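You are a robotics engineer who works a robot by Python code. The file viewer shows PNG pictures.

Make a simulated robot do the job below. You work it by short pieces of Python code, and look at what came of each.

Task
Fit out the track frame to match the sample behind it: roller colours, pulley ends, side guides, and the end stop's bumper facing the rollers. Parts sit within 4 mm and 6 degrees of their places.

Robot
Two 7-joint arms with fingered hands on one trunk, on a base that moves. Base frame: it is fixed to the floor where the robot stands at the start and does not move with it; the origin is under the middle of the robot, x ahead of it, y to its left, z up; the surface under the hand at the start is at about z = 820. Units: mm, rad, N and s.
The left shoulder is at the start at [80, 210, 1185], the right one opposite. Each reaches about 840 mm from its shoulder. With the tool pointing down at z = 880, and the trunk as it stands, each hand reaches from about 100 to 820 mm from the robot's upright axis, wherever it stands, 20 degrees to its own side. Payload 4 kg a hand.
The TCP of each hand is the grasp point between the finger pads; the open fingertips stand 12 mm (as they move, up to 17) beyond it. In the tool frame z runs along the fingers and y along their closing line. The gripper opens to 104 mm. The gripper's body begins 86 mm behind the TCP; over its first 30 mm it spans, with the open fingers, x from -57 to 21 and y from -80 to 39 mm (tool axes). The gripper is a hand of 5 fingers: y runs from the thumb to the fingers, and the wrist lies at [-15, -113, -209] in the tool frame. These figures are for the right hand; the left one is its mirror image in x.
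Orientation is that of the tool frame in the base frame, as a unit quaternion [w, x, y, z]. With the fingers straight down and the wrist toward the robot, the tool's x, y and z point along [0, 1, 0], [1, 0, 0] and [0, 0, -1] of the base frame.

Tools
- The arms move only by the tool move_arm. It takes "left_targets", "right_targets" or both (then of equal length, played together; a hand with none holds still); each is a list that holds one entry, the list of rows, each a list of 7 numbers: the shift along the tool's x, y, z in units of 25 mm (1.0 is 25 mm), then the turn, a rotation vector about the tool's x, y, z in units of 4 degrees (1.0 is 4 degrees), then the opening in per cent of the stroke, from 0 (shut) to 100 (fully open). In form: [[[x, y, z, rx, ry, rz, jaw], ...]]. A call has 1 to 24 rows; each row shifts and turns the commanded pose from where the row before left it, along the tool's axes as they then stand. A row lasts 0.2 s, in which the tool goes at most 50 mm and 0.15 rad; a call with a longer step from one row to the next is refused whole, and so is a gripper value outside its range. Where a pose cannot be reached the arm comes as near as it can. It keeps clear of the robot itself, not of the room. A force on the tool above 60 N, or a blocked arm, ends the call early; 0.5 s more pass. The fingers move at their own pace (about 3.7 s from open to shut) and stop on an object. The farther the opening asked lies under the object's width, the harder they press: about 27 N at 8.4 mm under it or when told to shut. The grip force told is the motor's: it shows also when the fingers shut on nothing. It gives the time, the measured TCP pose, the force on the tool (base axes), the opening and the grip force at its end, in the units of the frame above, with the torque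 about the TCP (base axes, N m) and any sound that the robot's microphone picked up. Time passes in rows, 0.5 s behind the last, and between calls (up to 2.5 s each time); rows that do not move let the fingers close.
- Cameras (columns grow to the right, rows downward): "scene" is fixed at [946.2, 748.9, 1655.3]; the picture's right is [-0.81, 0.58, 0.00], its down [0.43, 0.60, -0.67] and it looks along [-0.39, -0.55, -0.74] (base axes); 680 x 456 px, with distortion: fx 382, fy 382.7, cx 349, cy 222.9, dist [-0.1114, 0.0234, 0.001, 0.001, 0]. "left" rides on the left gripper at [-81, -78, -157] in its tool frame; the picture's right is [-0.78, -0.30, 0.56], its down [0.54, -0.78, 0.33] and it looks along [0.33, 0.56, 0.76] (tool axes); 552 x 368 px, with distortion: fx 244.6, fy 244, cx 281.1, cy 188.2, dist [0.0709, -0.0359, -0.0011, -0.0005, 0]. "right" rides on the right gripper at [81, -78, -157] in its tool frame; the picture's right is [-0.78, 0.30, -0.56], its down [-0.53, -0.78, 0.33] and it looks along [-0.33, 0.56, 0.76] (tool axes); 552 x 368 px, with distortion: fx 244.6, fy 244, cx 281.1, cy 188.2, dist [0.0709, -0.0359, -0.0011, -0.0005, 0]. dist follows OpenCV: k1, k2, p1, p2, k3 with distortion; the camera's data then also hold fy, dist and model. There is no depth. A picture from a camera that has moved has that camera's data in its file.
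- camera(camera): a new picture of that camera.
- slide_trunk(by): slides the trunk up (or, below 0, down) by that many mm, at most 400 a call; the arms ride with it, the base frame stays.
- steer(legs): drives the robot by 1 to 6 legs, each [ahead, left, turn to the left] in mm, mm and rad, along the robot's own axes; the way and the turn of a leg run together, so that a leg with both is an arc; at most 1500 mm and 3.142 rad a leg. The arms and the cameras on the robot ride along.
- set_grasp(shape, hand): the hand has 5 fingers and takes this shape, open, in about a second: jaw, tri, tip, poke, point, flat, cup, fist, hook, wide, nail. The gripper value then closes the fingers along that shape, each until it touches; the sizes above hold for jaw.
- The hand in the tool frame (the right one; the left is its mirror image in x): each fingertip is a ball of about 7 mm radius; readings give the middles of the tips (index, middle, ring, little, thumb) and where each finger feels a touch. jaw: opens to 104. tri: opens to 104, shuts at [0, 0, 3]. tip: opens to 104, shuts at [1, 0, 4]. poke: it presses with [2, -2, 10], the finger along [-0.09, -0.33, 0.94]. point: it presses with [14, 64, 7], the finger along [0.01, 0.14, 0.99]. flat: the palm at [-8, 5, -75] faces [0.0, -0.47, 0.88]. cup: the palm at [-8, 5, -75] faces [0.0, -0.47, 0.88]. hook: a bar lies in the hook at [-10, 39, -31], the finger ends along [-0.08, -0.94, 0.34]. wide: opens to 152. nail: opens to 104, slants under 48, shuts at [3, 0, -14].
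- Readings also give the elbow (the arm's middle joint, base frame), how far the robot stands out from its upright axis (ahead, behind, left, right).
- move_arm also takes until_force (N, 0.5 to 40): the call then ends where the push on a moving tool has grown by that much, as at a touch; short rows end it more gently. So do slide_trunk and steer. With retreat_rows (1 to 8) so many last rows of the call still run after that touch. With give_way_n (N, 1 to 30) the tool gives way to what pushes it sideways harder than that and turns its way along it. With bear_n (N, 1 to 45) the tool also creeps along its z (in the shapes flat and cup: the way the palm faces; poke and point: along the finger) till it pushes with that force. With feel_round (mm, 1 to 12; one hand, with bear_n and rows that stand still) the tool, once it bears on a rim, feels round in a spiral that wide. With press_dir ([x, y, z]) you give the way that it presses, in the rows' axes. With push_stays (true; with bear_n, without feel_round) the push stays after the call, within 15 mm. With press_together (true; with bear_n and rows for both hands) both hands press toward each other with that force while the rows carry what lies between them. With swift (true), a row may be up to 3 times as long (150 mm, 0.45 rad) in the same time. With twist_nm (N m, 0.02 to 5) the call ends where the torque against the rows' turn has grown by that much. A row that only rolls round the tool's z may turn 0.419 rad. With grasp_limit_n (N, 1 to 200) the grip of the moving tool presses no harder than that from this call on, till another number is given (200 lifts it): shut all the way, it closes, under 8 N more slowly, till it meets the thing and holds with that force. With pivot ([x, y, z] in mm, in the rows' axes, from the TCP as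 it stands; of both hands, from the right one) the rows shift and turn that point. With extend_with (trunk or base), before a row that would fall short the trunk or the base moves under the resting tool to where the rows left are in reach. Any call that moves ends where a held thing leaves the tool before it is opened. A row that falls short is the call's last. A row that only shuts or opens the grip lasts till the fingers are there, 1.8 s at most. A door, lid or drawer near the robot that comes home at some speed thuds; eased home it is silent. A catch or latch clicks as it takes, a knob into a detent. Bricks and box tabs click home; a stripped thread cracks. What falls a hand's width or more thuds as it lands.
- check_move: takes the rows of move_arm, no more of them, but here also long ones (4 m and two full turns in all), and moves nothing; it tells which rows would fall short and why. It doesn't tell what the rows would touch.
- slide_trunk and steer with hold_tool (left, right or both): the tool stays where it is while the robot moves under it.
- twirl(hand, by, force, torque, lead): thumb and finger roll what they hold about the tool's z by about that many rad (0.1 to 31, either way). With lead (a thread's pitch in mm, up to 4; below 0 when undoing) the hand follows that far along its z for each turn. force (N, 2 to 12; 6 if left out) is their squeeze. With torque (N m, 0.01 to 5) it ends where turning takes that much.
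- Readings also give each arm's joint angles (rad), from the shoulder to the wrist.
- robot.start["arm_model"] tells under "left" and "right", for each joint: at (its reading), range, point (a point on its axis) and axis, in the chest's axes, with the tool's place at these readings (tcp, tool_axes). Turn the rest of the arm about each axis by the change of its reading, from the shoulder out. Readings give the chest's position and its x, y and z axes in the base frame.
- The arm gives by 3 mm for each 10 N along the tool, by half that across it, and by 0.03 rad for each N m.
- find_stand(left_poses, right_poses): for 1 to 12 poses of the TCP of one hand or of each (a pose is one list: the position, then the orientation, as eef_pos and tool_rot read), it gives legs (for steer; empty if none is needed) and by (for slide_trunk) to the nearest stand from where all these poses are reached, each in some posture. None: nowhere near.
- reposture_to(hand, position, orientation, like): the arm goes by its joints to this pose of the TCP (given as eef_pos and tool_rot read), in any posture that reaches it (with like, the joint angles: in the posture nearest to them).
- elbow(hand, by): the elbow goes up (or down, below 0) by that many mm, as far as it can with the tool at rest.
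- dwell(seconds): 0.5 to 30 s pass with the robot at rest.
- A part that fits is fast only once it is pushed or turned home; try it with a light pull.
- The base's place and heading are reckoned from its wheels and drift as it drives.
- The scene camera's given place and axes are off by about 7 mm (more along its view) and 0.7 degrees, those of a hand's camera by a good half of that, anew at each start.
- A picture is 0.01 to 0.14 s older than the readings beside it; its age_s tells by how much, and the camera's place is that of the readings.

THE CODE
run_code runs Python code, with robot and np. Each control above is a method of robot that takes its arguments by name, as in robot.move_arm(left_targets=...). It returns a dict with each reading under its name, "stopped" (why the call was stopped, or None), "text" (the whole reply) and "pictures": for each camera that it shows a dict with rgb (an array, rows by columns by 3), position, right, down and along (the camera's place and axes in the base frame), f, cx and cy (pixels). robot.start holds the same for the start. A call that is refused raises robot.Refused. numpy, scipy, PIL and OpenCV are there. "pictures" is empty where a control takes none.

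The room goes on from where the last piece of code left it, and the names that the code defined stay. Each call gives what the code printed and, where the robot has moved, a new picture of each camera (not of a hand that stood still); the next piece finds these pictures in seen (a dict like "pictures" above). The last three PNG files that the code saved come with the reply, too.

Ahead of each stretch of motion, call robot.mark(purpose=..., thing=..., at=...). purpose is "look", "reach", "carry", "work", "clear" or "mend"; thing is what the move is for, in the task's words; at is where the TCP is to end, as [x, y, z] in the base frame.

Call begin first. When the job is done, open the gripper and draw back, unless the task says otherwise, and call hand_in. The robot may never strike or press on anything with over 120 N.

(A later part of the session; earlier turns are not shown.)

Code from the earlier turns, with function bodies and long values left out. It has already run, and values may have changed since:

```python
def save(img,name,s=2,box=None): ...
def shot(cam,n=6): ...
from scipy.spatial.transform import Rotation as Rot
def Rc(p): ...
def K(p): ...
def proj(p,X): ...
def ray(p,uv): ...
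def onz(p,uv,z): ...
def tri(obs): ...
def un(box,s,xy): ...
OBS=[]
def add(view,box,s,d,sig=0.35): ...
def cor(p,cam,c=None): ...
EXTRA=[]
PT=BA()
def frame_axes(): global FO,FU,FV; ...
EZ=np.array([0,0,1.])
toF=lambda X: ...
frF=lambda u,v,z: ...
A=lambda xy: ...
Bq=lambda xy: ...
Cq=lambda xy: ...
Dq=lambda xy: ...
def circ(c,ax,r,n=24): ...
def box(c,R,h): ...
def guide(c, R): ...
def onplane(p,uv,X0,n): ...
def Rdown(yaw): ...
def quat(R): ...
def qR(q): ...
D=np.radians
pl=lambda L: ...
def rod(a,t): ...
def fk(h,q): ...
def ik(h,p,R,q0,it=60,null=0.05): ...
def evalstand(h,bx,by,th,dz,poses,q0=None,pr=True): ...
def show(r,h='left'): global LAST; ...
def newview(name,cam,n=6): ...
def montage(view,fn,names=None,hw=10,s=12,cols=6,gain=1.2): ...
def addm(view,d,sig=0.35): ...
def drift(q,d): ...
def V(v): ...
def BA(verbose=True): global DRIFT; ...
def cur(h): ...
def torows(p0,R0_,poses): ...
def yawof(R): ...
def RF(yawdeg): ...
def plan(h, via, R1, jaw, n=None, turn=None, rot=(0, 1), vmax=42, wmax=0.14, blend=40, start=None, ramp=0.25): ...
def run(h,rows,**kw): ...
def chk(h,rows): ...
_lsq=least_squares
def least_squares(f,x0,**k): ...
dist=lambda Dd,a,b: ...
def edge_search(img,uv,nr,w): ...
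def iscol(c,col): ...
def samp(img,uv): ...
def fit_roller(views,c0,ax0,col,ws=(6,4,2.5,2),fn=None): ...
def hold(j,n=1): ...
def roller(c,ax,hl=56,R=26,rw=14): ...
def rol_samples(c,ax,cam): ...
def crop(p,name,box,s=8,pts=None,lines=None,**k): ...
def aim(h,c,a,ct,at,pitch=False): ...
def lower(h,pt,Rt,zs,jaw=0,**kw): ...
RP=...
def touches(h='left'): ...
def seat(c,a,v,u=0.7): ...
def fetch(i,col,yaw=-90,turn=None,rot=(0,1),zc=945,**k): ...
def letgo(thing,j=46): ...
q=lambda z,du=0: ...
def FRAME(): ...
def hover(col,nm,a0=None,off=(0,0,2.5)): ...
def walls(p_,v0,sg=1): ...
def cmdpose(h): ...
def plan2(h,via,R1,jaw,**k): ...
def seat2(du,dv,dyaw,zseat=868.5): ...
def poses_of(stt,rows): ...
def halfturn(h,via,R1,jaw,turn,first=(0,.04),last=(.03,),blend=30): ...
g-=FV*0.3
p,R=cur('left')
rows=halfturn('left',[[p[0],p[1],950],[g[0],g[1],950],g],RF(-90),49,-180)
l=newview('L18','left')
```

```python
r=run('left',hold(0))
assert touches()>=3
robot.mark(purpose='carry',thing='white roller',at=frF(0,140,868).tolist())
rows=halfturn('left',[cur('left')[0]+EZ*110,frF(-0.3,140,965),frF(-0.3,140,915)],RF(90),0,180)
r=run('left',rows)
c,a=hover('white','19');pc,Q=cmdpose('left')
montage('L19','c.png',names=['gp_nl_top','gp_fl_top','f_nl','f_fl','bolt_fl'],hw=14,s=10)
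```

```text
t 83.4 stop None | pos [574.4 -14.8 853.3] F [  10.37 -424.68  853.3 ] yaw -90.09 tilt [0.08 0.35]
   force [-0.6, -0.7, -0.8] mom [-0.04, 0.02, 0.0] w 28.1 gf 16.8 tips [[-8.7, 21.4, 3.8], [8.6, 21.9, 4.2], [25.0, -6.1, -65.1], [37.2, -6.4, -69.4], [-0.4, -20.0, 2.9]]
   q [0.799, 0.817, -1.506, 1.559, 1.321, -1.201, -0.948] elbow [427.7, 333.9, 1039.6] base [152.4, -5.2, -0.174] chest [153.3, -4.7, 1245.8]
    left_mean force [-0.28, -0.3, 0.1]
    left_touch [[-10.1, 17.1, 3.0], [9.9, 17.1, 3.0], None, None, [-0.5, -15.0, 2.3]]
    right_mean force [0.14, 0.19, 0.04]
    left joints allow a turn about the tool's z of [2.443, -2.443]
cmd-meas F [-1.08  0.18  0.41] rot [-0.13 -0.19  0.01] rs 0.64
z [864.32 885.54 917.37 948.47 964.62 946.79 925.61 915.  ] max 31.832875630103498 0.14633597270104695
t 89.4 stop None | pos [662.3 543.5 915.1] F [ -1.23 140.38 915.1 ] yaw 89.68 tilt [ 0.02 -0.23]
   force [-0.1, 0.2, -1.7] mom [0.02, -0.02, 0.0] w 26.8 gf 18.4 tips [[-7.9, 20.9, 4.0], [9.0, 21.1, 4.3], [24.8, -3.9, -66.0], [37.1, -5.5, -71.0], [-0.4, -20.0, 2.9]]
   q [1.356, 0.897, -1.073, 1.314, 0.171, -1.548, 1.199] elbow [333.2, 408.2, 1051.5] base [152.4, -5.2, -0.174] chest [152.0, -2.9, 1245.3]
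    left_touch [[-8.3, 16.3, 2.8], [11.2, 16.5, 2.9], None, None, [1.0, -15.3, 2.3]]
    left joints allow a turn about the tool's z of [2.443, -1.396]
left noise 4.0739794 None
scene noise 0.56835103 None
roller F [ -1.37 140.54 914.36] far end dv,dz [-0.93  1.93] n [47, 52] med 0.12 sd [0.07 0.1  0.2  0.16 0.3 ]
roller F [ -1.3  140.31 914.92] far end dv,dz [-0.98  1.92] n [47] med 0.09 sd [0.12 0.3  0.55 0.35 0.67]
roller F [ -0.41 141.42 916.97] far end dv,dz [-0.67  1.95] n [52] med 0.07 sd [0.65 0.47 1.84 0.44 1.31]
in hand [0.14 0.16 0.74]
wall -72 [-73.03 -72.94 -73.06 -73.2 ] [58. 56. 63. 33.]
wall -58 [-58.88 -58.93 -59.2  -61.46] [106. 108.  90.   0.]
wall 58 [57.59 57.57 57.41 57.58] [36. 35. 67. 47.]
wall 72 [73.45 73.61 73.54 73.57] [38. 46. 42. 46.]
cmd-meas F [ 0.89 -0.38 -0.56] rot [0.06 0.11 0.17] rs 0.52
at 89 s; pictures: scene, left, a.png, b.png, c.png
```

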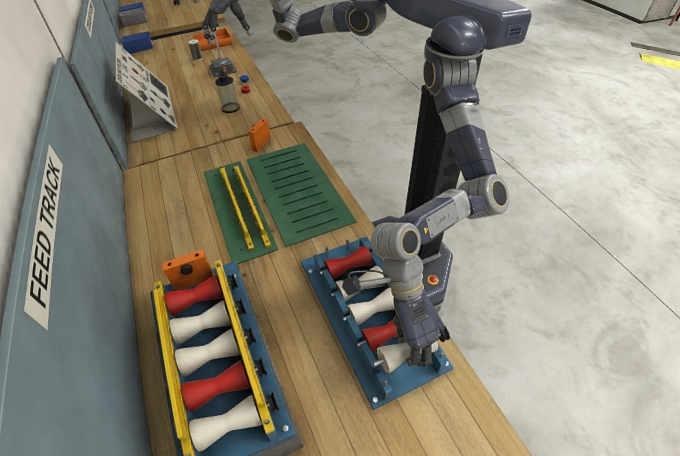

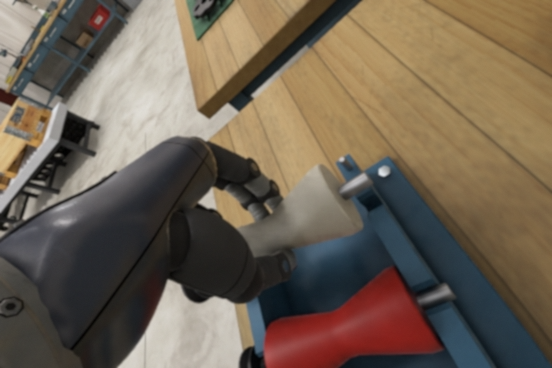

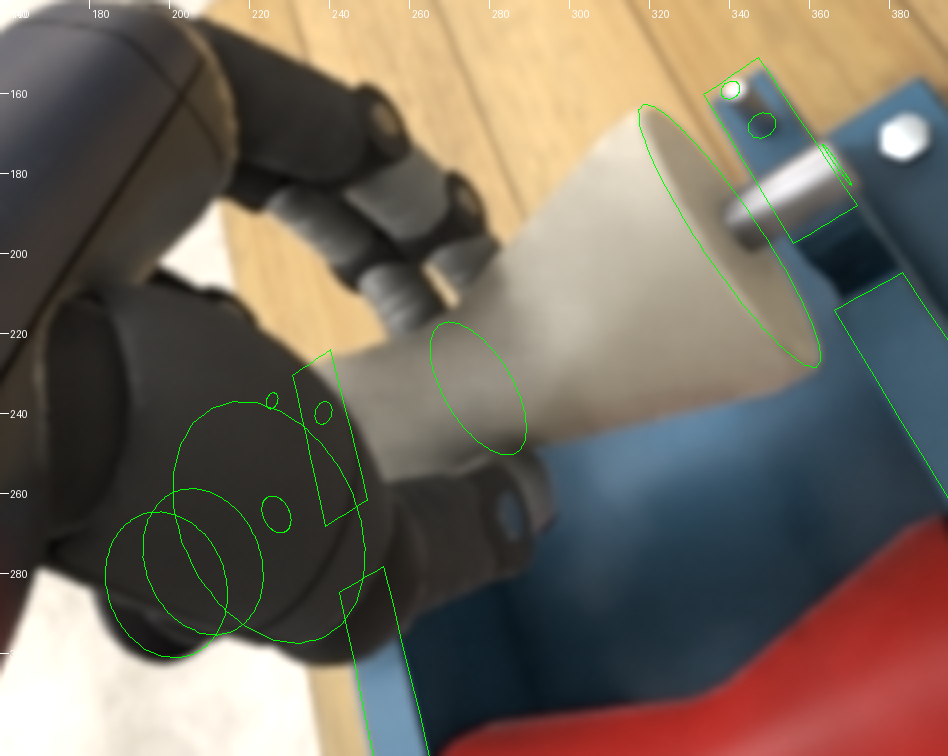

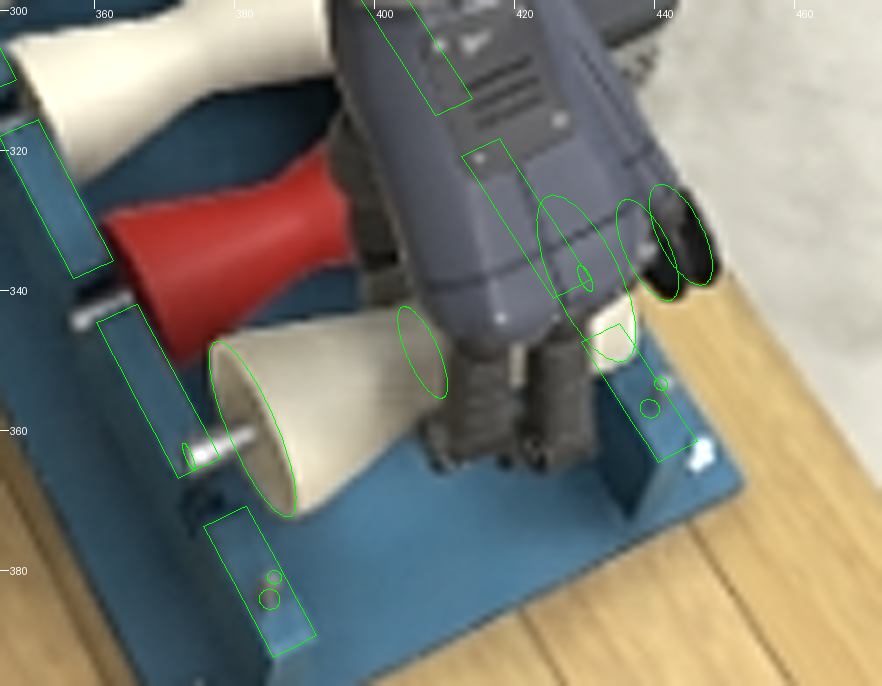

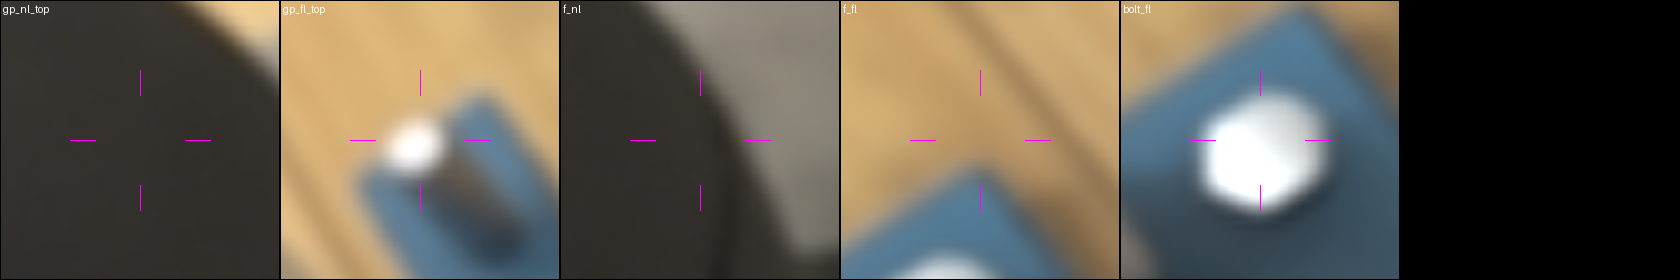

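```python
addm('L19',dict(gp_fl_top=(414,147),f_fl=(981,157),bolt_fl=(1263,152)),0.45)
ok=seat2(-0.3,-0.7,0.7,zseat=866.5)
assert ok
letgo('white roller')
l=newview('L20','left');fit_roller([l],frF(0,140,865),-FU,'white');cmdpose('left')
crop(l,'a.png',(290,110,390,200),12,gain=1.2)
```

```text
t 92.7 stop stopped in row 13 (left hand): the force on the tool changed by as much as was asked; the commanded pose now lies on the row's line, as far along as the tool got | pos [662.2 542.7 866.9] F [ -1.18 139.57 866.9 ] yaw 90.48 tilt [-0.09 -0.24]
   force [0.7, -1.0, -0.5] mom [0.01, 0.01, -0.01] w 26.7 gf 18.5 tips [[-7.5, 20.5, 4.6], [9.1, 20.7, 3.8], [24.8, -3.9, -66.0], [37.1, -5.5, -71.0], [-0.4, -20.0, 2.9]]
   q [1.347, 0.834, -1.112, 1.225, 0.122, -1.438, 1.251] elbow [332.2, 396.7, 1037.9] base [152.4, -5.2, -0.174] chest [151.8, -3.3, 1245.0]
    left_touch [[-9.5, 16.2, 3.0], [10.1, 16.6, 3.5], None, None, [0.6, -15.8, 1.6]]
    left joints allow a turn about the tool's z of [2.269, -1.222]
    stopped in row 13 (left hand) the force on the tool changed by as much as was asked; the commanded pose now lies on the row's line, as far along as the tool got
above seat 0.39999999999997726
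t 94.2 stop None | pos [661.8 542.6 865.1] F [ -1.56 139.41 865.1 ] yaw 90.48 tilt [-0.09 -0.24]
   force [-1.0, 0.7, 0.9] mom [0.03, 0.01, 0.01] w 48.2 gf 0.1 tips [[-8.4, 30.0, 3.8], [8.9, 30.9, 4.1], [24.6, -7.5, -58.5], [35.8, -7.5, -62.5], [0.1, -32.3, 2.9]]
   q [1.347, 0.834, -1.112, 1.223, 0.12, -1.436, 1.251] elbow [330.0, 397.3, 1036.7] base [152.4, -5.2, -0.174] chest [151.8, -3.3, 1245.1]
    left_mean force [0.19, 0.14, 0.03]
    right_mean force [-0.05, -0.02, 0.04]
    left joints allow a turn about the tool's z of [2.269, -1.222]
left noise 5.7858377 None
roller F [ -4.95 142.23 859.27] far end dv,dz [-0.61  0.65] n [27] med 0.20 sd [0.27 0.72 1.38 1.12 2.31]
cmd-meas F [0.74 0.08 0.05] rot [ 0.2  -0.04  0.21] rs 0.71
at 94 s; pictures: scene, left, a.png
```

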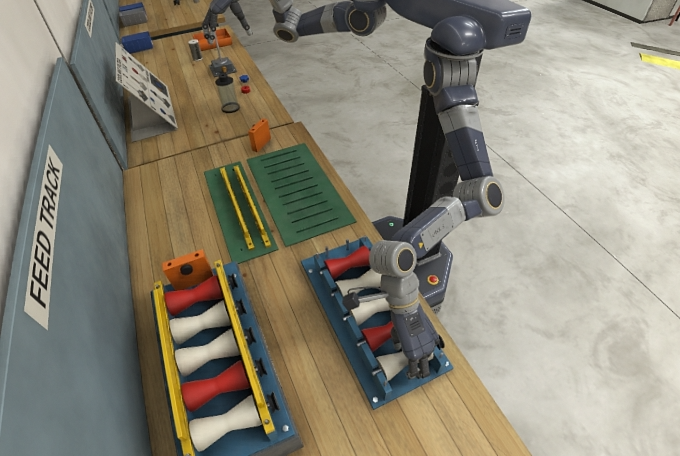

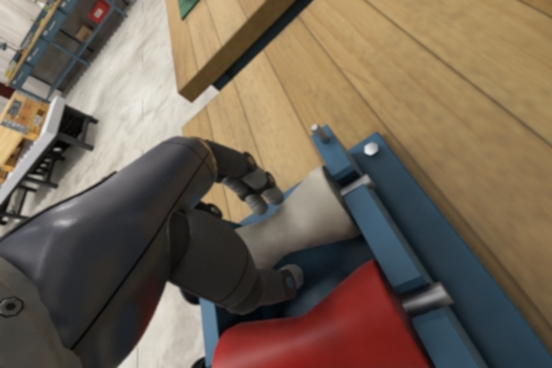

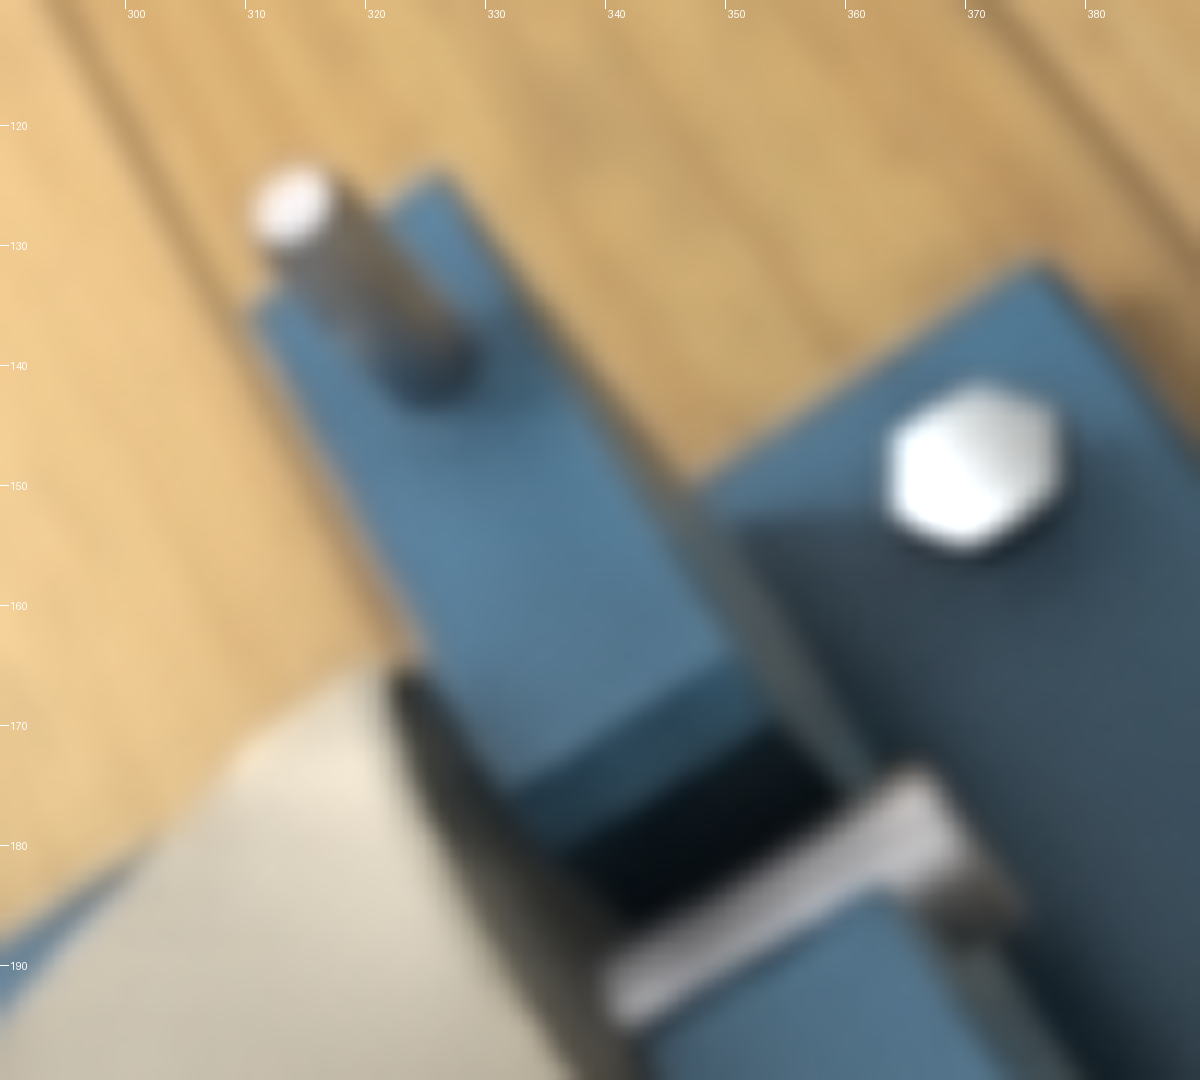

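```python
add('L20',(290,110),12,dict(gp_fl_top=(293,205),f_fl=(1038,252),bolt_fl=(973,465)),0.4)
OBS[:]=[o for o in OBS if not(o[0]=='L0' and o[1]=='bolt_fr')]
EXTRA.append(lambda Dd:np.array([dist(Dd,'gp_fl_top','gp_nl_top')-130,dist(Dd,'ep_f_top','ep_n_top')-60])/0.5)
import time;t0=time.time();BA();print(time.time()-t0)
for k in PT:
    if k[:2] in('gp','ep','f_','g1','g2','es'):print(k,toF(PT[k]))
```

```text
cost 61.5 237 drift [-1.94 -0.98] -0.07907943411548142 sd [0.8  0.7  0.94]
scene [-3.93 -0.17  9.84] [-0.03 -0.17 -0.06]
left [4.21 1.12 5.93] [-0.11  0.31  0.09]
right [ 2.62  0.15 -3.69] [ 0.19 -0.01 -0.02]
L0 [0.04 0.04 0.42] [-0.02 -0.01  0.02]
R0 [ 0.18  0.1  -0.41] [ 0.02 -0.04 -0.03]
L1 [-0.04 -0.34  0.29] [ 0.02 -0.08 -0.03]
R1 [-0.02 -0.09  0.3 ] [0.01 0.04 0.03]
L2 [ 0.    0.09 -0.42] [-0.04  0.01  0.09]
L3 [ 0.24 -0.23  0.72] [ 0.    0.01 -0.07]
L5 [ 0.16 -0.16 -0.07] [0.02 0.01 0.06]
L6 [-0.02  0.5   0.15] [-0.03  0.01  0.01]
L8 [ 0.06  0.11 -0.43] [ 0.02  0.02 -0.  ]
L11 [ 0.41 -0.91 -0.15] [ 0.04  0.1  -0.04]
L16 [ 0.11 -0.33 -0.13] [ 0.03  0.01 -0.01]
L17 [-0.41  0.08  0.15] [-0.01 -0.04 -0.01]
L19 [0.29 0.26 0.02] [-0.02  0.01  0.01]
L20 [ 0.1  -0.25 -0.2 ] [ 0.03  0.03 -0.01]
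FO [638.64 404.52   0.  ] ang -10.204096494545631 {'mat': np.float64(824.2), 'tab': np.float64(821.8), 'g': np.float64(836.1), 'es': np.float64(904.3), 'f': np.float64(827.2), 'bolt': np.float64(831.9), 'ept': np.float64(870.3), 'epb': np.float64(828.2), 'gpt': np.float64(898.2), 'ses': np.float64(1003.9), 'dot': np.float64(828.5)}
1.739638328552246
ep_f_bot [  30.29 -206.16  828.25]
ep_f_top [  30.11 -204.9   870.32]
ep_n_bot [ -29.59 -204.85  828.11]
ep_n_top [ -29.86 -204.99  870.32]
es_a [  67.37 -764.95  904.37]
es_b [  21.88 -803.52  904.28]
f_fl [ 99.3  194.72 827.18]
f_fr [  99.75 -224.57  827.24]
f_nl [-99.52 194.15 827.25]
f_nr [ -99.39 -225.15  827.33]
g1_l [ 162.66 -321.75  836.1 ]
g1_r [ 162.77 -671.62  836.09]
g2_l [ 207.9  -331.9   836.13]
g2_r [ 208.04 -681.68  836.08]
gp_fl_top [ 65.81 174.91 898.13]
gp_fr_top [  65.87 -174.91  898.17]
gp_nl_top [-65.81 174.97 898.18]
gp_nr_top [ -65.87 -174.96  898.15]
at 94 s; pictures: none, as the robot has not moved
```

```python
g=(PT['g1_l']+PT['g1_r'])/2;g[2]=854.5;p,R=cur('left')
robot.mark(purpose='reach',thing='side guide',at=g.tolist())
rows=plan2('left',[[p[0],p[1],950],[g[0],g[1],940],g],RF(0),26,vmax=42,blend=30,rot=(.07,.88))
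for w in rows[:4]: w[6]=47.
r=run('left',rows)
l=newview('L21','left');cmdpose('left')
def GP(a,b_):
    d=PT[a]-PT[b_];d/=np.linalg.norm(d);return (PT[a]+PT[b_])/2-12*EZ,np.array([np.cross(d,EZ),d,EZ])
crop(l,'a.png',(150,20,552,330),4,lines=guide(*GP('g1_l','g1_r'))+guide(*GP('g2_l','g2_r')),step=20)
```

```text
cmd-meas F [0.74 0.08 0.05] rot [ 0.21 -0.04  0.21] rs 0.71
22 every row is in reach
end offset [-0.03  0.21  0.26]
t 99.7 stop None | pos [ 711.8 -111.3  855.6] F [ 163.39 -494.7   855.6 ] yaw 0.06 tilt [-0.01  0.16]
   force [-1.0, 0.1, -0.3] mom [0.02, 0.0, -0.03] w 27.0 gf 0.1 tips [[-8.5, 21.2, 3.8], [8.7, 20.0, 4.1], [25.8, -6.6, -55.0], [35.8, -7.5, -62.5], [0.0, -20.5, 2.8]]
   q [0.157, 0.899, -1.307, 1.246, 0.291, -1.23, 1.093] elbow [497.3, 206.1, 1054.0] base [152.4, -5.2, -0.174] chest [153.8, -3.4, 1246.4]
    left joints allow a turn about the tool's z of [1.92, -1.396]
left noise 5.6349497 None
cmd-meas F [-0.93 -2.37 -1.09] rot [-0.1   0.11  0.  ] rs 0.66
at 100 s; pictures: scene, left, a.png
```

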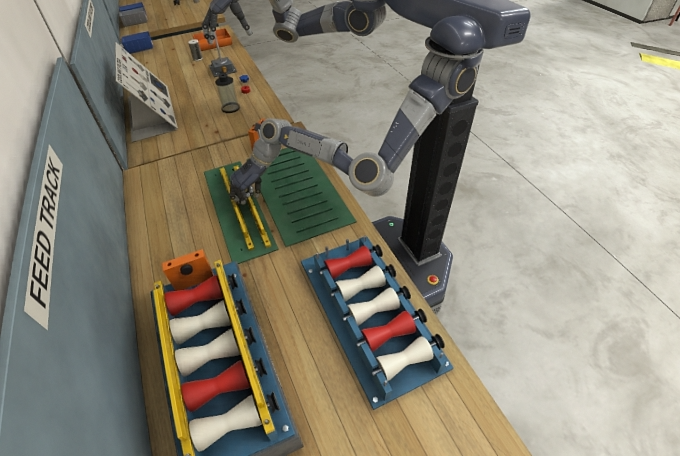

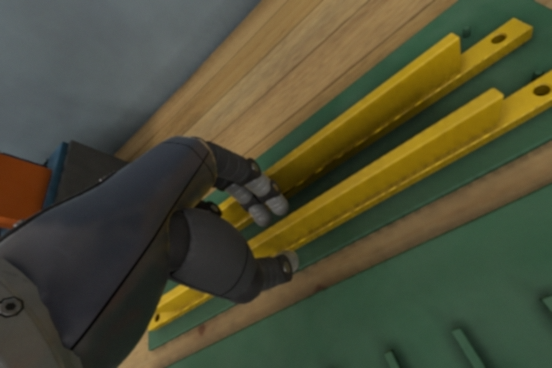

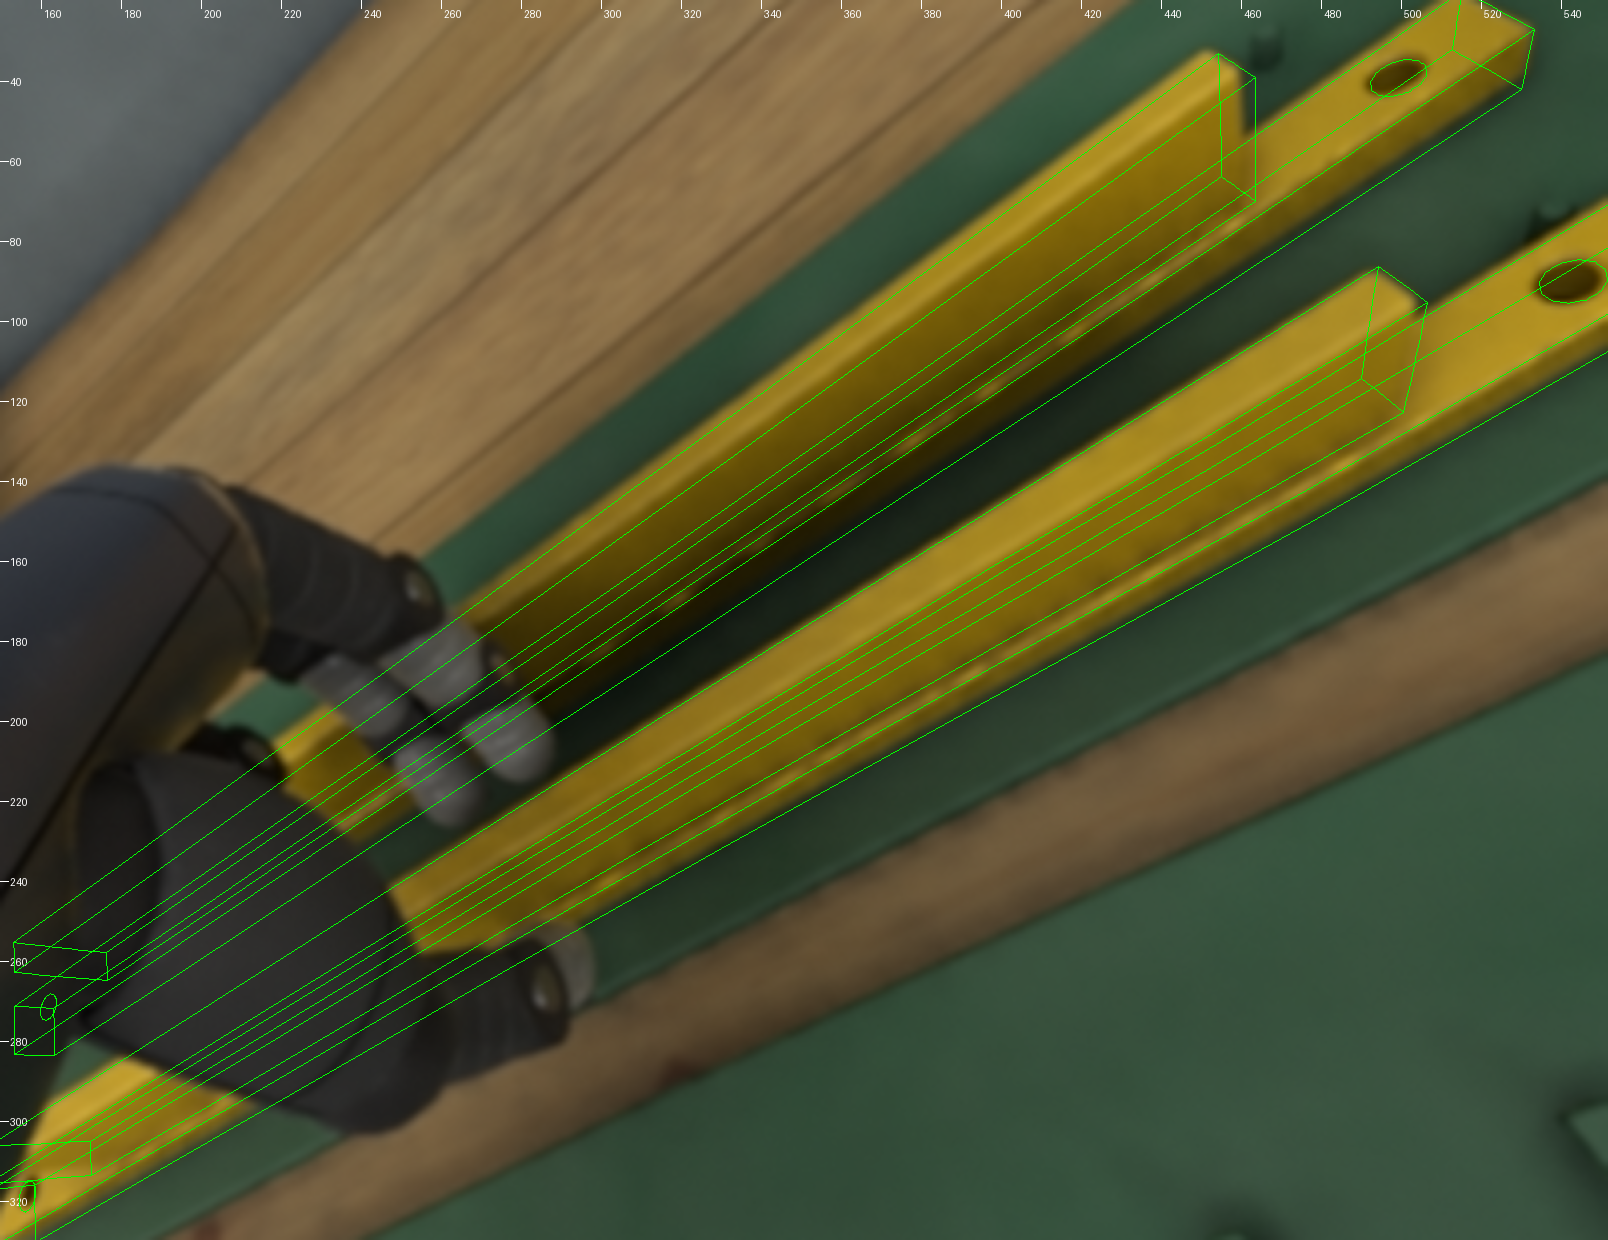

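```python
s21=newview('S21','scene',4)
r=run('left',hold(0),grasp_limit_n=25)
l=newview('L22','left');cmdpose('left')
def blob(p,X,ax1,ax2,dark=True,r=6.0,it=4,ch=(1,1,0)):
    # centroid of a hole, found in the plane of the face round X; returns the pixel
    g=np.arange(-r,r+.01,.25);A_,B_=np.meshgrid(g,g);m=A_**2+B_**2<=r*r;A_=A_[m];B_=B_[m];X=np.array(X,float)
    for i in range(it):
        Pq=X+np.outer(A_,ax1)+np.outer(B_,ax2);v=samp(p['f32'],proj(p,Pq))@np.array(ch,float)
        if not dark: v=-v
        inner=A_**2+B_**2<(r-1.2)**2
        lo=v[inner].min();hi=np.percentile(v,75);w=np.clip((lo+.6*(hi-lo)-v)/(.3*(hi-lo)),0,1)*(inner if i>0 else 1)
        X=X+ax1*(w@A_)/w.sum()+ax2*(w@B_)/w.sum()
    return proj(p,X)[0],2*np.sqrt(w.sum()/16/np.pi)
for nm in ('L21','L22','S21','R0'):
    for k in ('g1_l','g1_r'):
        uv,d=blob(V(nm),PT[k],FU,FV);print(nm,k,uv,d,toF(onz(V(nm),uv,836.1)))
crop(V('L21'),'a.png',(440,50,552,160),9,gain=1.4)
crop(V('L22'),'b.png',(440,50,552,160),9,gain=1.4)
crop(V('L22'),'c.png',(130,190,320,350),6,gain=1.4)
```

```text
scene noise 0.63612443 None
t 101.4 stop None | pos [ 711.6 -111.4  855.1] F [ 163.21 -494.83  855.1 ] yaw 0.06 tilt [-0.18  0.15]
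   force [-0.3, -0.3, 0.3] mom [-0.04, 0.01, -0.05] w 3.3 gf 24.2 tips [[-2.0, 6.5, 3.3], [8.7, 6.0, 4.0], [24.4, -6.9, -59.9], [36.0, -8.1, -66.8], [0.7, -10.5, 2.3]]
   q [0.157, 0.899, -1.307, 1.246, 0.293, -1.23, 1.091] elbow [497.3, 206.1, 1054.0] base [152.4, -5.2, -0.174] chest [154.0, -3.4, 1246.4]
    left_mean force [-0.08, 0.06, 0.47]
    left_touch [[-1.1, 5.0, 2.2], [6.0, 4.7, 2.9], None, None, [0.8, -6.8, 3.9]]
    right_mean force [-0.06, 0.04, 0.06]
    left joints allow a turn about the tool's z of [1.92, -1.396]
left noise 2.976476 None
cmd-meas F [-0.5  -2.4  -0.44] rot [-0.19  0.   -0.1 ] rs 0.77
L21 g1_l [156.91 317.28] 5.3970322143302445 [ 163.76 -322.38  836.1 ]
L21 g1_r [541.57  90.17] 6.601513120942112 [ 163.09 -671.22  836.1 ]
L22 g1_l [155.12 327.07] 5.492787755403333 [ 155.45 -320.33  836.1 ]
L22 g1_r [535.43  88.72] 6.50411455565793 [ 165.21 -670.04  836.1 ]
S21 g1_l [266.46 240.87] 4.820303752885998 [ 162.65 -321.64  836.1 ]
S21 g1_r [236.37 169.93] 4.746896025311385 [ 164.94 -661.39  836.1 ]
R0 g1_l [61.57 42.26] 5.23617399230218 [ 162.37 -321.9   836.1 ]
R0 g1_r [213.3  173.35] 5.0973035950968555 [ 163.07 -671.1   836.1 ]
at 101 s; pictures: scene, left, a.png, b.png, c.png
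```

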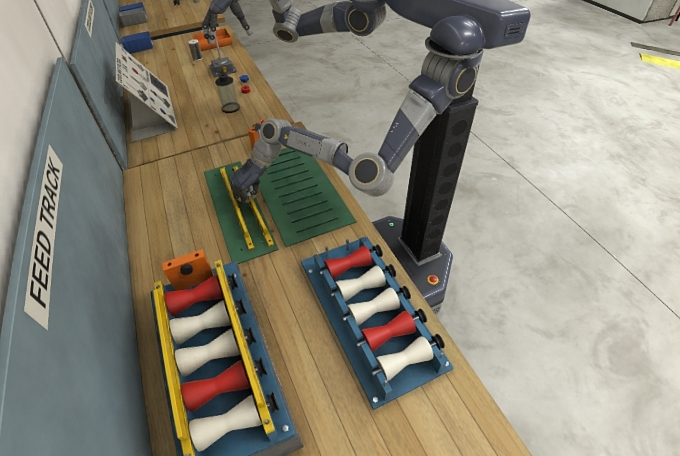

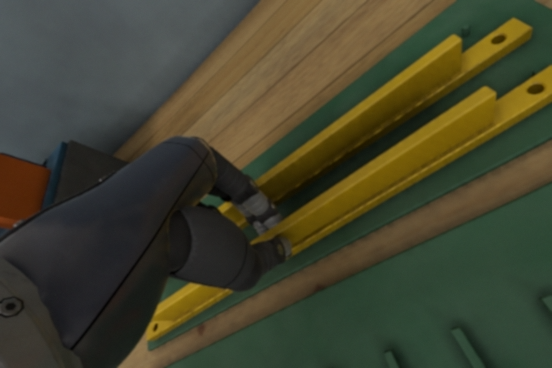

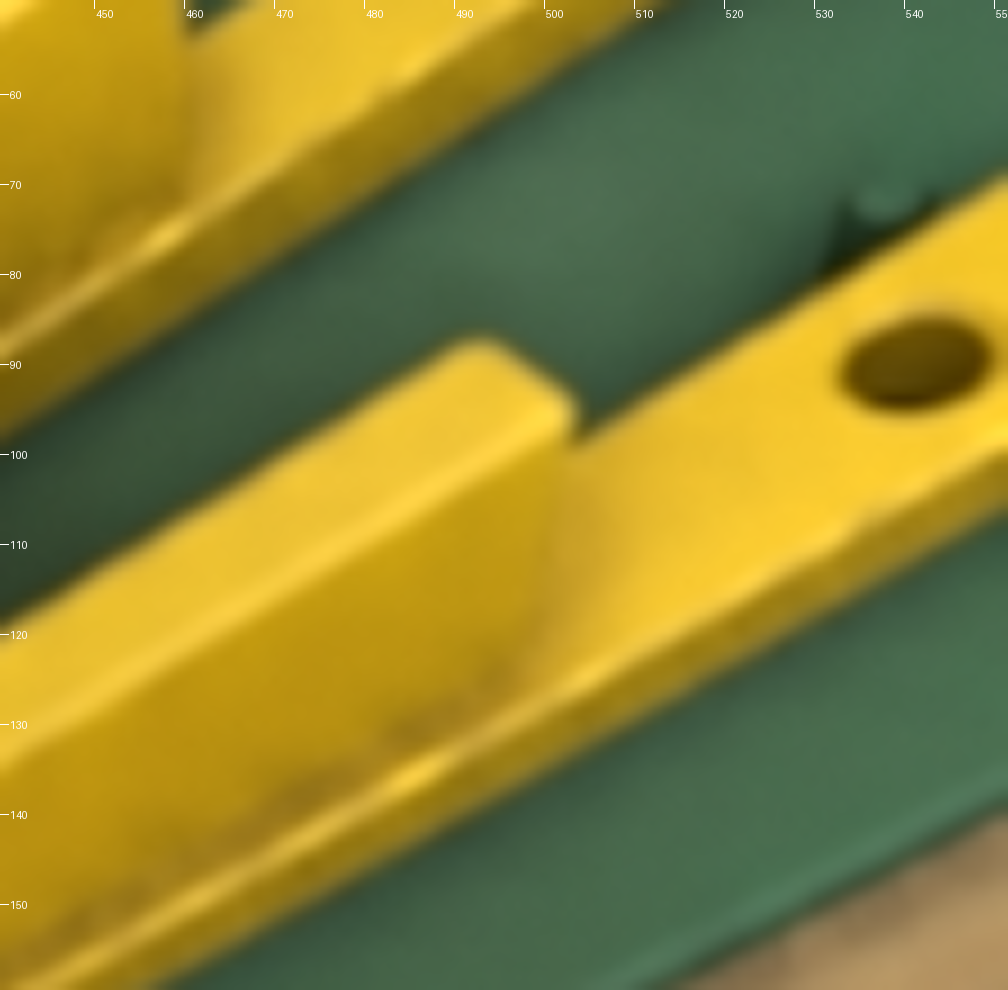

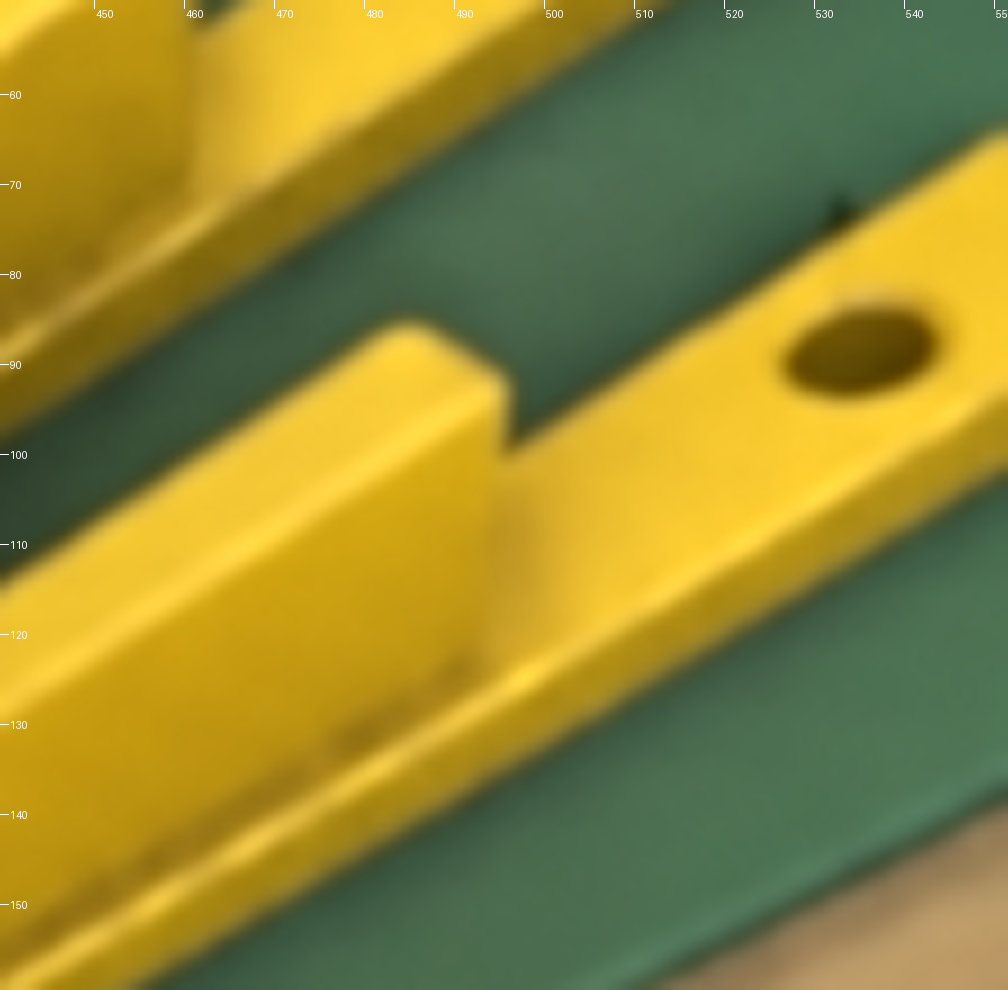

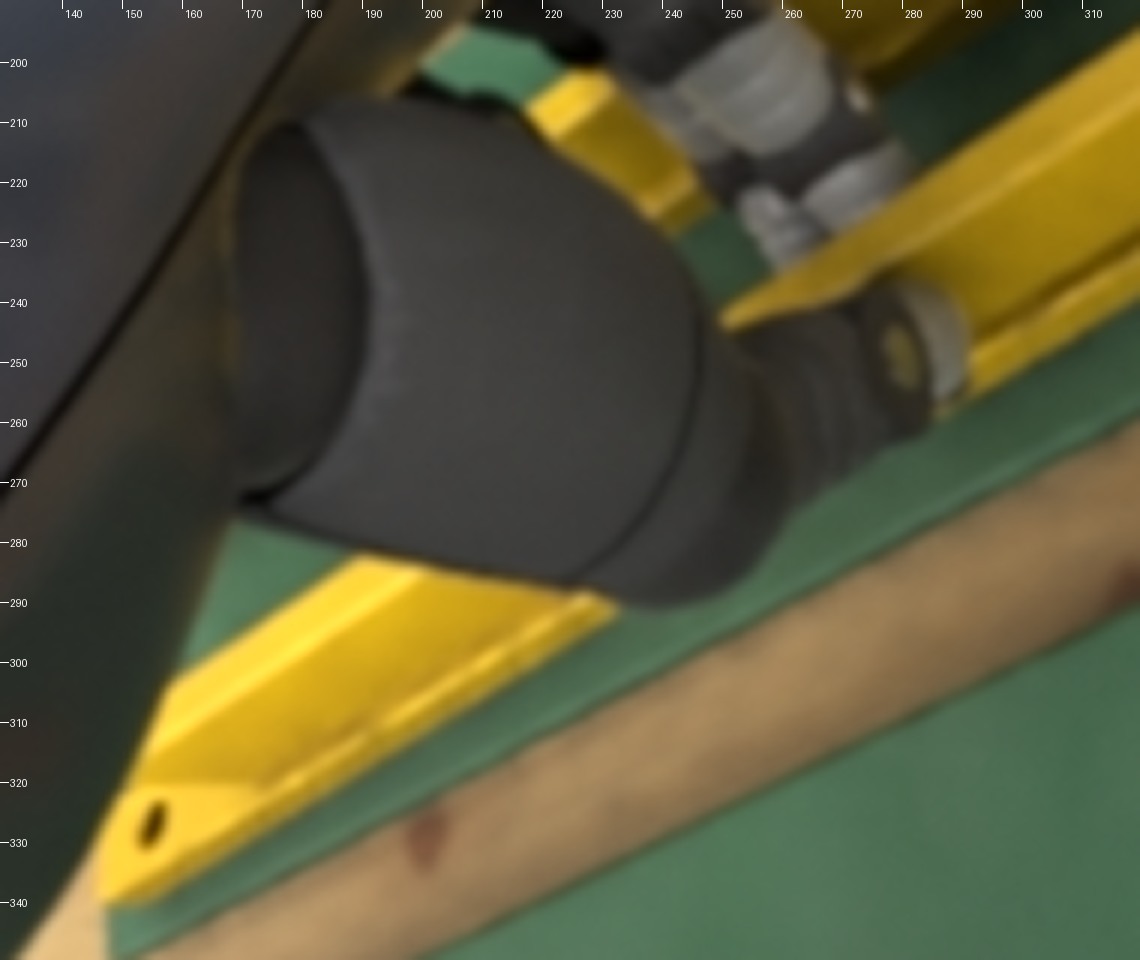

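```python
s22=newview('S22','scene',4)
def gpose(G0,x):
    c0,R0_=G0;return c0+x[:3],R0_@Rot.from_rotvec((x[3:]/np.array([175,30,175]))@R0_).as_matrix().T
def yel(img):
    f=np.clip(img,1,255)/255;f=f**2.2
    return img
GS=dict(ft=37.5,fw=3.7,bw=6.8,bt=11.7,b0=0.3)
def g_samples(G,cam,hand):
    c,R=G;d=(cam-c)@R.T;sg=np.sign(d[0]);S=[]
    for s in np.arange(-142,143,8.):
        S.append((-sg*GS['fw'],s,GS['ft'],0,s,25))
    for s in np.arange(-186,187,8.):
        if abs(d[0])/d[2]>0.05: S.append((sg*GS['bw'],s,GS['b0'],0,s,12))
    for s in (-186,-182,-178,-174,-170,170,174,178,182,186): S.append((-sg*GS['bw'],s,GS['bt'],0,s,12))
    S=np.array(S);return c+S[:,:3]@R,c+S[:,:3]@R+R[1],c+S[:,3:]@R
def fit_guide(views,G0,holes,ws=(5,3,2),fn=None,pr=True,prior=5):
    x=np.zeros(6+len(views))
    for w in ws:
        data=[]
        for p in views:
            hand=p['f']<300;X,X2,Xi=g_samples(gpose(G0,x[:6]),p['position'],hand);uv=proj(p,X);t=proj(p,X2)-uv;nr=np.c_[t[:,1],-t[:,0]];nr/=np.linalg.norm(nr,axis=1)[:,None]
            nr*=np.sign(((uv-proj(p,Xi))*nr).sum(1))[:,None]
            im=p['f32'];Y=np.repeat(((im[...,0]+im[...,1])/2-im[...,2]+(im[...,0]-im[...,1]))[...,None],3,2)
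            off,mx=edge_search(Y,uv,nr,w if hand else min(w,2.));tg=uv+off[:,None]*nr
            ci=samp(im,tg-(2 if hand else 1.2)*nr);co=samp(im,tg+(3 if hand else 2)*nr);H,W=im.shape[:2]
            grey=(np.ptp(co,axis=1)<0.22*co.max(1))&(co.max(1)<110)
            ok=(mx>25)&iscol(ci,'yellow')&~iscol(co,'yellow')&(uv[:,0]<W-5)&(uv[:,1]<H-5)&~grey&~iscol(co,'red')
            data.append((p,ok,tg,nr,hand))
        def rr(x):
            G=gpose(G0,x[:6]);r=[(((proj(p,g_samples(G,p['position'],hand)[0])-tg)*nr).sum(1)[ok]+x[6+i])/.5 for i,(p,ok,tg,nr,hand) in enumerate(data)]
            r+=[(proj(p,G[0]+G[1][1]*s+G[1][2]*12)[0]-uv)/sg for p,s,uv,sg in holes]
            return np.concatenate(r+[x[:6]/prior,x[6:]/.1])
        s=_lsq(rr,x,loss='soft_l1',f_scale=1.5);x=s.x
    G=gpose(G0,x[:6]);c,R=G;sd=np.sqrt(np.diag(np.linalg.pinv(s.jac.T@s.jac)))
    if pr: print('guide underside: left',toF(c+R[1]*175),'right',toF(c-R[1]*175),'roll %.2f'%np.degrees(R[2]@FU),'n',[int(d[1].sum()) for d in data],'med %.2f'%(np.median(np.abs(s.fun))*.5),'sd',sd[:6],'bias',x[6:],'hole res',[np.round(proj(p,c+R[1]*s_+R[2]*12)[0]-uv,1).tolist() for p,s_,uv,sg in holes])
    return G
def holes_of(p,G,ends=(175,-175),sg=.25):
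    out=[]
    for s in ends:
        uv,d=blob(p,G[0]+G[1][1]*s+G[1][2]*12,G[1][0],G[1][1]);out.append((p,s,uv,sg));print('  hole',s,uv,'d %.1f'%d)
    return out
G0=GP('g1_l','g1_r');l21,l22=V('L21'),V('L22')
h21=holes_of(l21,G0)+holes_of(s21,G0,(175,))
Ga=fit_guide([l21],G0,h21[:2]);Ga=fit_guide([l21,s21],G0,h21)
d=frF(155.4,-320.3,0)-frF(165.2,-670,0);d/=np.linalg.norm(d);G1=(frF(160,-495.2,824.1),np.array([np.cross(d,EZ),d,EZ]))
h22=holes_of(l22,G1)+holes_of(s22,G1,(175,))
Gb=fit_guide([l22],G1,h22[:2]);Gb=fit_guide([l22,s22],G1,h22)
```

```text
scene noise 0.6355846 None
  hole 175 [156.91 317.28] d 5.4
  hole -175 [541.57  90.17] d 6.6
  hole 175 [266.46 240.87] d 4.8
guide underside: left [ 165.15 -320.14  822.76] right [ 162.59 -670.11  827.18] roll -0.66 n [64] med 0.13 sd [0.14 0.82 0.56 1.08 0.19 0.48] bias [0.03] hole res [[-0.2, -0.5], [-0.3, -1.3]]
guide underside: left [ 163.73 -319.6   826.31] right [ 162.25 -669.6   828.12] roll -1.14 n [63, 48] med 0.19 sd [0.15 0.55 0.57 0.56 0.16 0.26] bias [ 0.01 -0.12] hole res [[-3.8, 1.5], [-0.0, -1.4], [-0.2, 0.1]]
  hole 175 [155.12 327.07] d 5.5
  hole -175 [535.43  88.72] d 6.5
  hole 175 [269.3  240.18] d 4.6
guide underside: left [ 155.77 -319.83  824.05] right [ 164.66 -669.72  825.71] roll 2.99 n [66] med 0.08 sd [0.14 0.75 0.5  0.93 0.19 0.45] bias [0.06] hole res [[-0.3, -0.8], [-0.3, -1.4]]
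guide underside: left [ 154.86 -318.77  825.99] right [ 163.77 -668.65  827.91] roll 2.45 n [68, 46] med 0.18 sd [0.15 0.53 0.53 0.53 0.17 0.26] bias [-0.02 -0.07] hole res [[-2.8, 0.9], [-0.0, -1.6], [-0.1, 0.1]]
at 101 s; pictures: none, as the robot has not moved
```

```python
def G_from_holes(Xl,Xr,roll=0):
    d=Xl-Xr;d/=np.linalg.norm(d);e=np.cross(d,EZ);e/=np.linalg.norm(e);R=np.array([e,d,np.cross(e,d)])@rod(d,D(roll)).T;return (Xl+Xr)/2-12*R[2],R
def edge_res(p,G,w=3):
    X,X2,Xi=g_samples(G,p['position'],True);uv=proj(p,X);t=proj(p,X2)-uv;nr=np.c_[t[:,1],-t[:,0]];nr/=np.linalg.norm(nr,axis=1)[:,None];nr*=np.sign(((uv-proj(p,Xi))*nr).sum(1))[:,None]
    im=p['f32'];Y=np.repeat(((im[...,0]+im[...,1])/2-im[...,2]+(im[...,0]-im[...,1]))[...,None],3,2);off,mx=edge_search(Y,uv,nr,w)
    loc=(X-G[0])@G[1].T
    for z in sorted(set(loc[:,2].round(1))):
        m=(np.abs(loc[:,2]-z)<.1)&(mx>25)&(uv[:,0]<im.shape[1]-5);print(z,[(int(round(a)),round(float(b),1)) for a,b in zip(loc[m,1],off[m])])
Gr=G_from_holes(onz(l21,h21[0][2],836.1),onz(l21,h21[1][2],836.1))
print(np.linalg.norm(onz(l21,h21[0][2],836.1)-onz(l21,h21[1][2],836.1)))
edge_res(l21,Gr);edge_res(l21,GP('g2_l','g2_r'));edge_res(V('R1'),G0)
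```

```text
348.84057390434276
0.3 [(-170, -1.2), (-162, -1.1), (-154, -1.1), (-146, -1.0), (-138, -1.1), (-130, -1.0), (-122, -1.1), (-114, -1.0), (-106, -1.0), (-98, -1.0), (-90, -1.1), (-82, -1.0), (-74, -0.9), (-66, -0.9), (-58, -0.8), (-50, -0.8), (-42, -0.9), (-34, -0.8), (-26, -0.6), (-18, -0.7), (-10, -0.8), (-2, -1.0), (6, -0.8), (110, -0.6), (118, -0.7), (126, -1.0), (134, -0.7), (142, -0.9), (150, -0.6), (158, -0.9), (166, -0.9), (174, -1.0), (182, -1.1)]
11.7 [(-182, 1.8), (-178, 1.9), (-174, 1.8), (-170, 1.8), (178, 0.8), (182, -1.0), (186, -2.5)]
37.5 [(-142, 0.9), (-134, 0.9), (-126, 1.0), (-118, 1.0), (-110, 1.0), (-102, 1.0), (-94, 1.0), (-86, 1.0), (-78, 1.0), (-70, 0.9), (-62, 0.9), (-54, 0.9), (-46, 0.9), (-38, 0.9), (-30, 0.8), (-22, 0.8), (-14, 0.6), (-6, 0.7), (2, 0.6), (10, 0.7), (18, 0.7), (26, 0.7), (106, 0.6), (114, 0.6), (122, 0.5), (130, 0.1)]
0.3 [(-186, -2.4), (-178, -2.3), (-170, -2.3), (-162, -2.3), (-154, -2.3), (-146, -2.3), (-138, -2.3), (-130, -2.3), (-122, -2.3), (-114, -2.3), (-106, -2.2), (-98, -2.2), (-90, -2.3), (-82, -2.2), (-74, -2.3), (-66, -2.3), (-58, -2.2), (-50, -2.2), (-42, -2.1), (-34, -2.2), (-26, -2.2), (-18, -2.1), (-10, -2.2), (-2, -2.1), (54, -2.1), (62, -2.0)]
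11.7 [(-186, 1.9), (-182, 1.9), (-178, 2.0), (-174, 2.0), (-170, 1.9)]
37.5 []
0.3 [(-186, -0.7), (-178, -0.7), (-170, -0.6), (-162, -0.5), (-154, -0.5), (-146, -0.4), (-138, -0.2), (-130, -0.4), (-122, -0.4), (-114, -0.4), (-106, -0.4), (-98, -0.5), (-90, -0.2), (-82, -0.4), (-74, -0.3), (-66, -0.3), (-58, -0.4), (-50, -0.5), (-42, -0.6), (-34, -0.4), (-26, -0.4), (-18, -0.6), (-10, -0.5), (-2, -0.5), (6, -0.5), (14, -0.4), (22, -0.8), (30, -0.5), (38, -0.7), (46, -0.7), (54, 2.0), (70, -2.2), (86, -2.0), (94, 1.4), (126, -2.4), (134, 0.6), (158, -2.1), (166, 0.9), (174, -2.4), (182, 0.3)]
11.7 [(-186, 0.9), (-182, 0.9), (-178, 1.0), (-174, 1.1), (-170, 0.9)]
37.5 [(-142, 0.5), (-134, 0.6), (-126, 0.5), (-118, 0.6), (-110, 0.5), (-102, 0.6), (-94, 0.6), (-86, 0.6), (-78, 0.6), (-70, 0.6), (-62, 0.5), (-54, 0.6), (-46, 0.6), (-38, 0.6), (-30, 0.6), (-22, 0.6), (-14, 0.5), (-6, 0.6), (2, 0.6), (10, 0.6), (18, 0.6), (26, 0.6), (34, 0.6), (42, 0.6), (50, -1.3), (82, 1.8), (90, -1.8), (114, -0.3), (122, 2.3), (130, -0.9)]
at 101 s; pictures: none, as the robot has not moved
```

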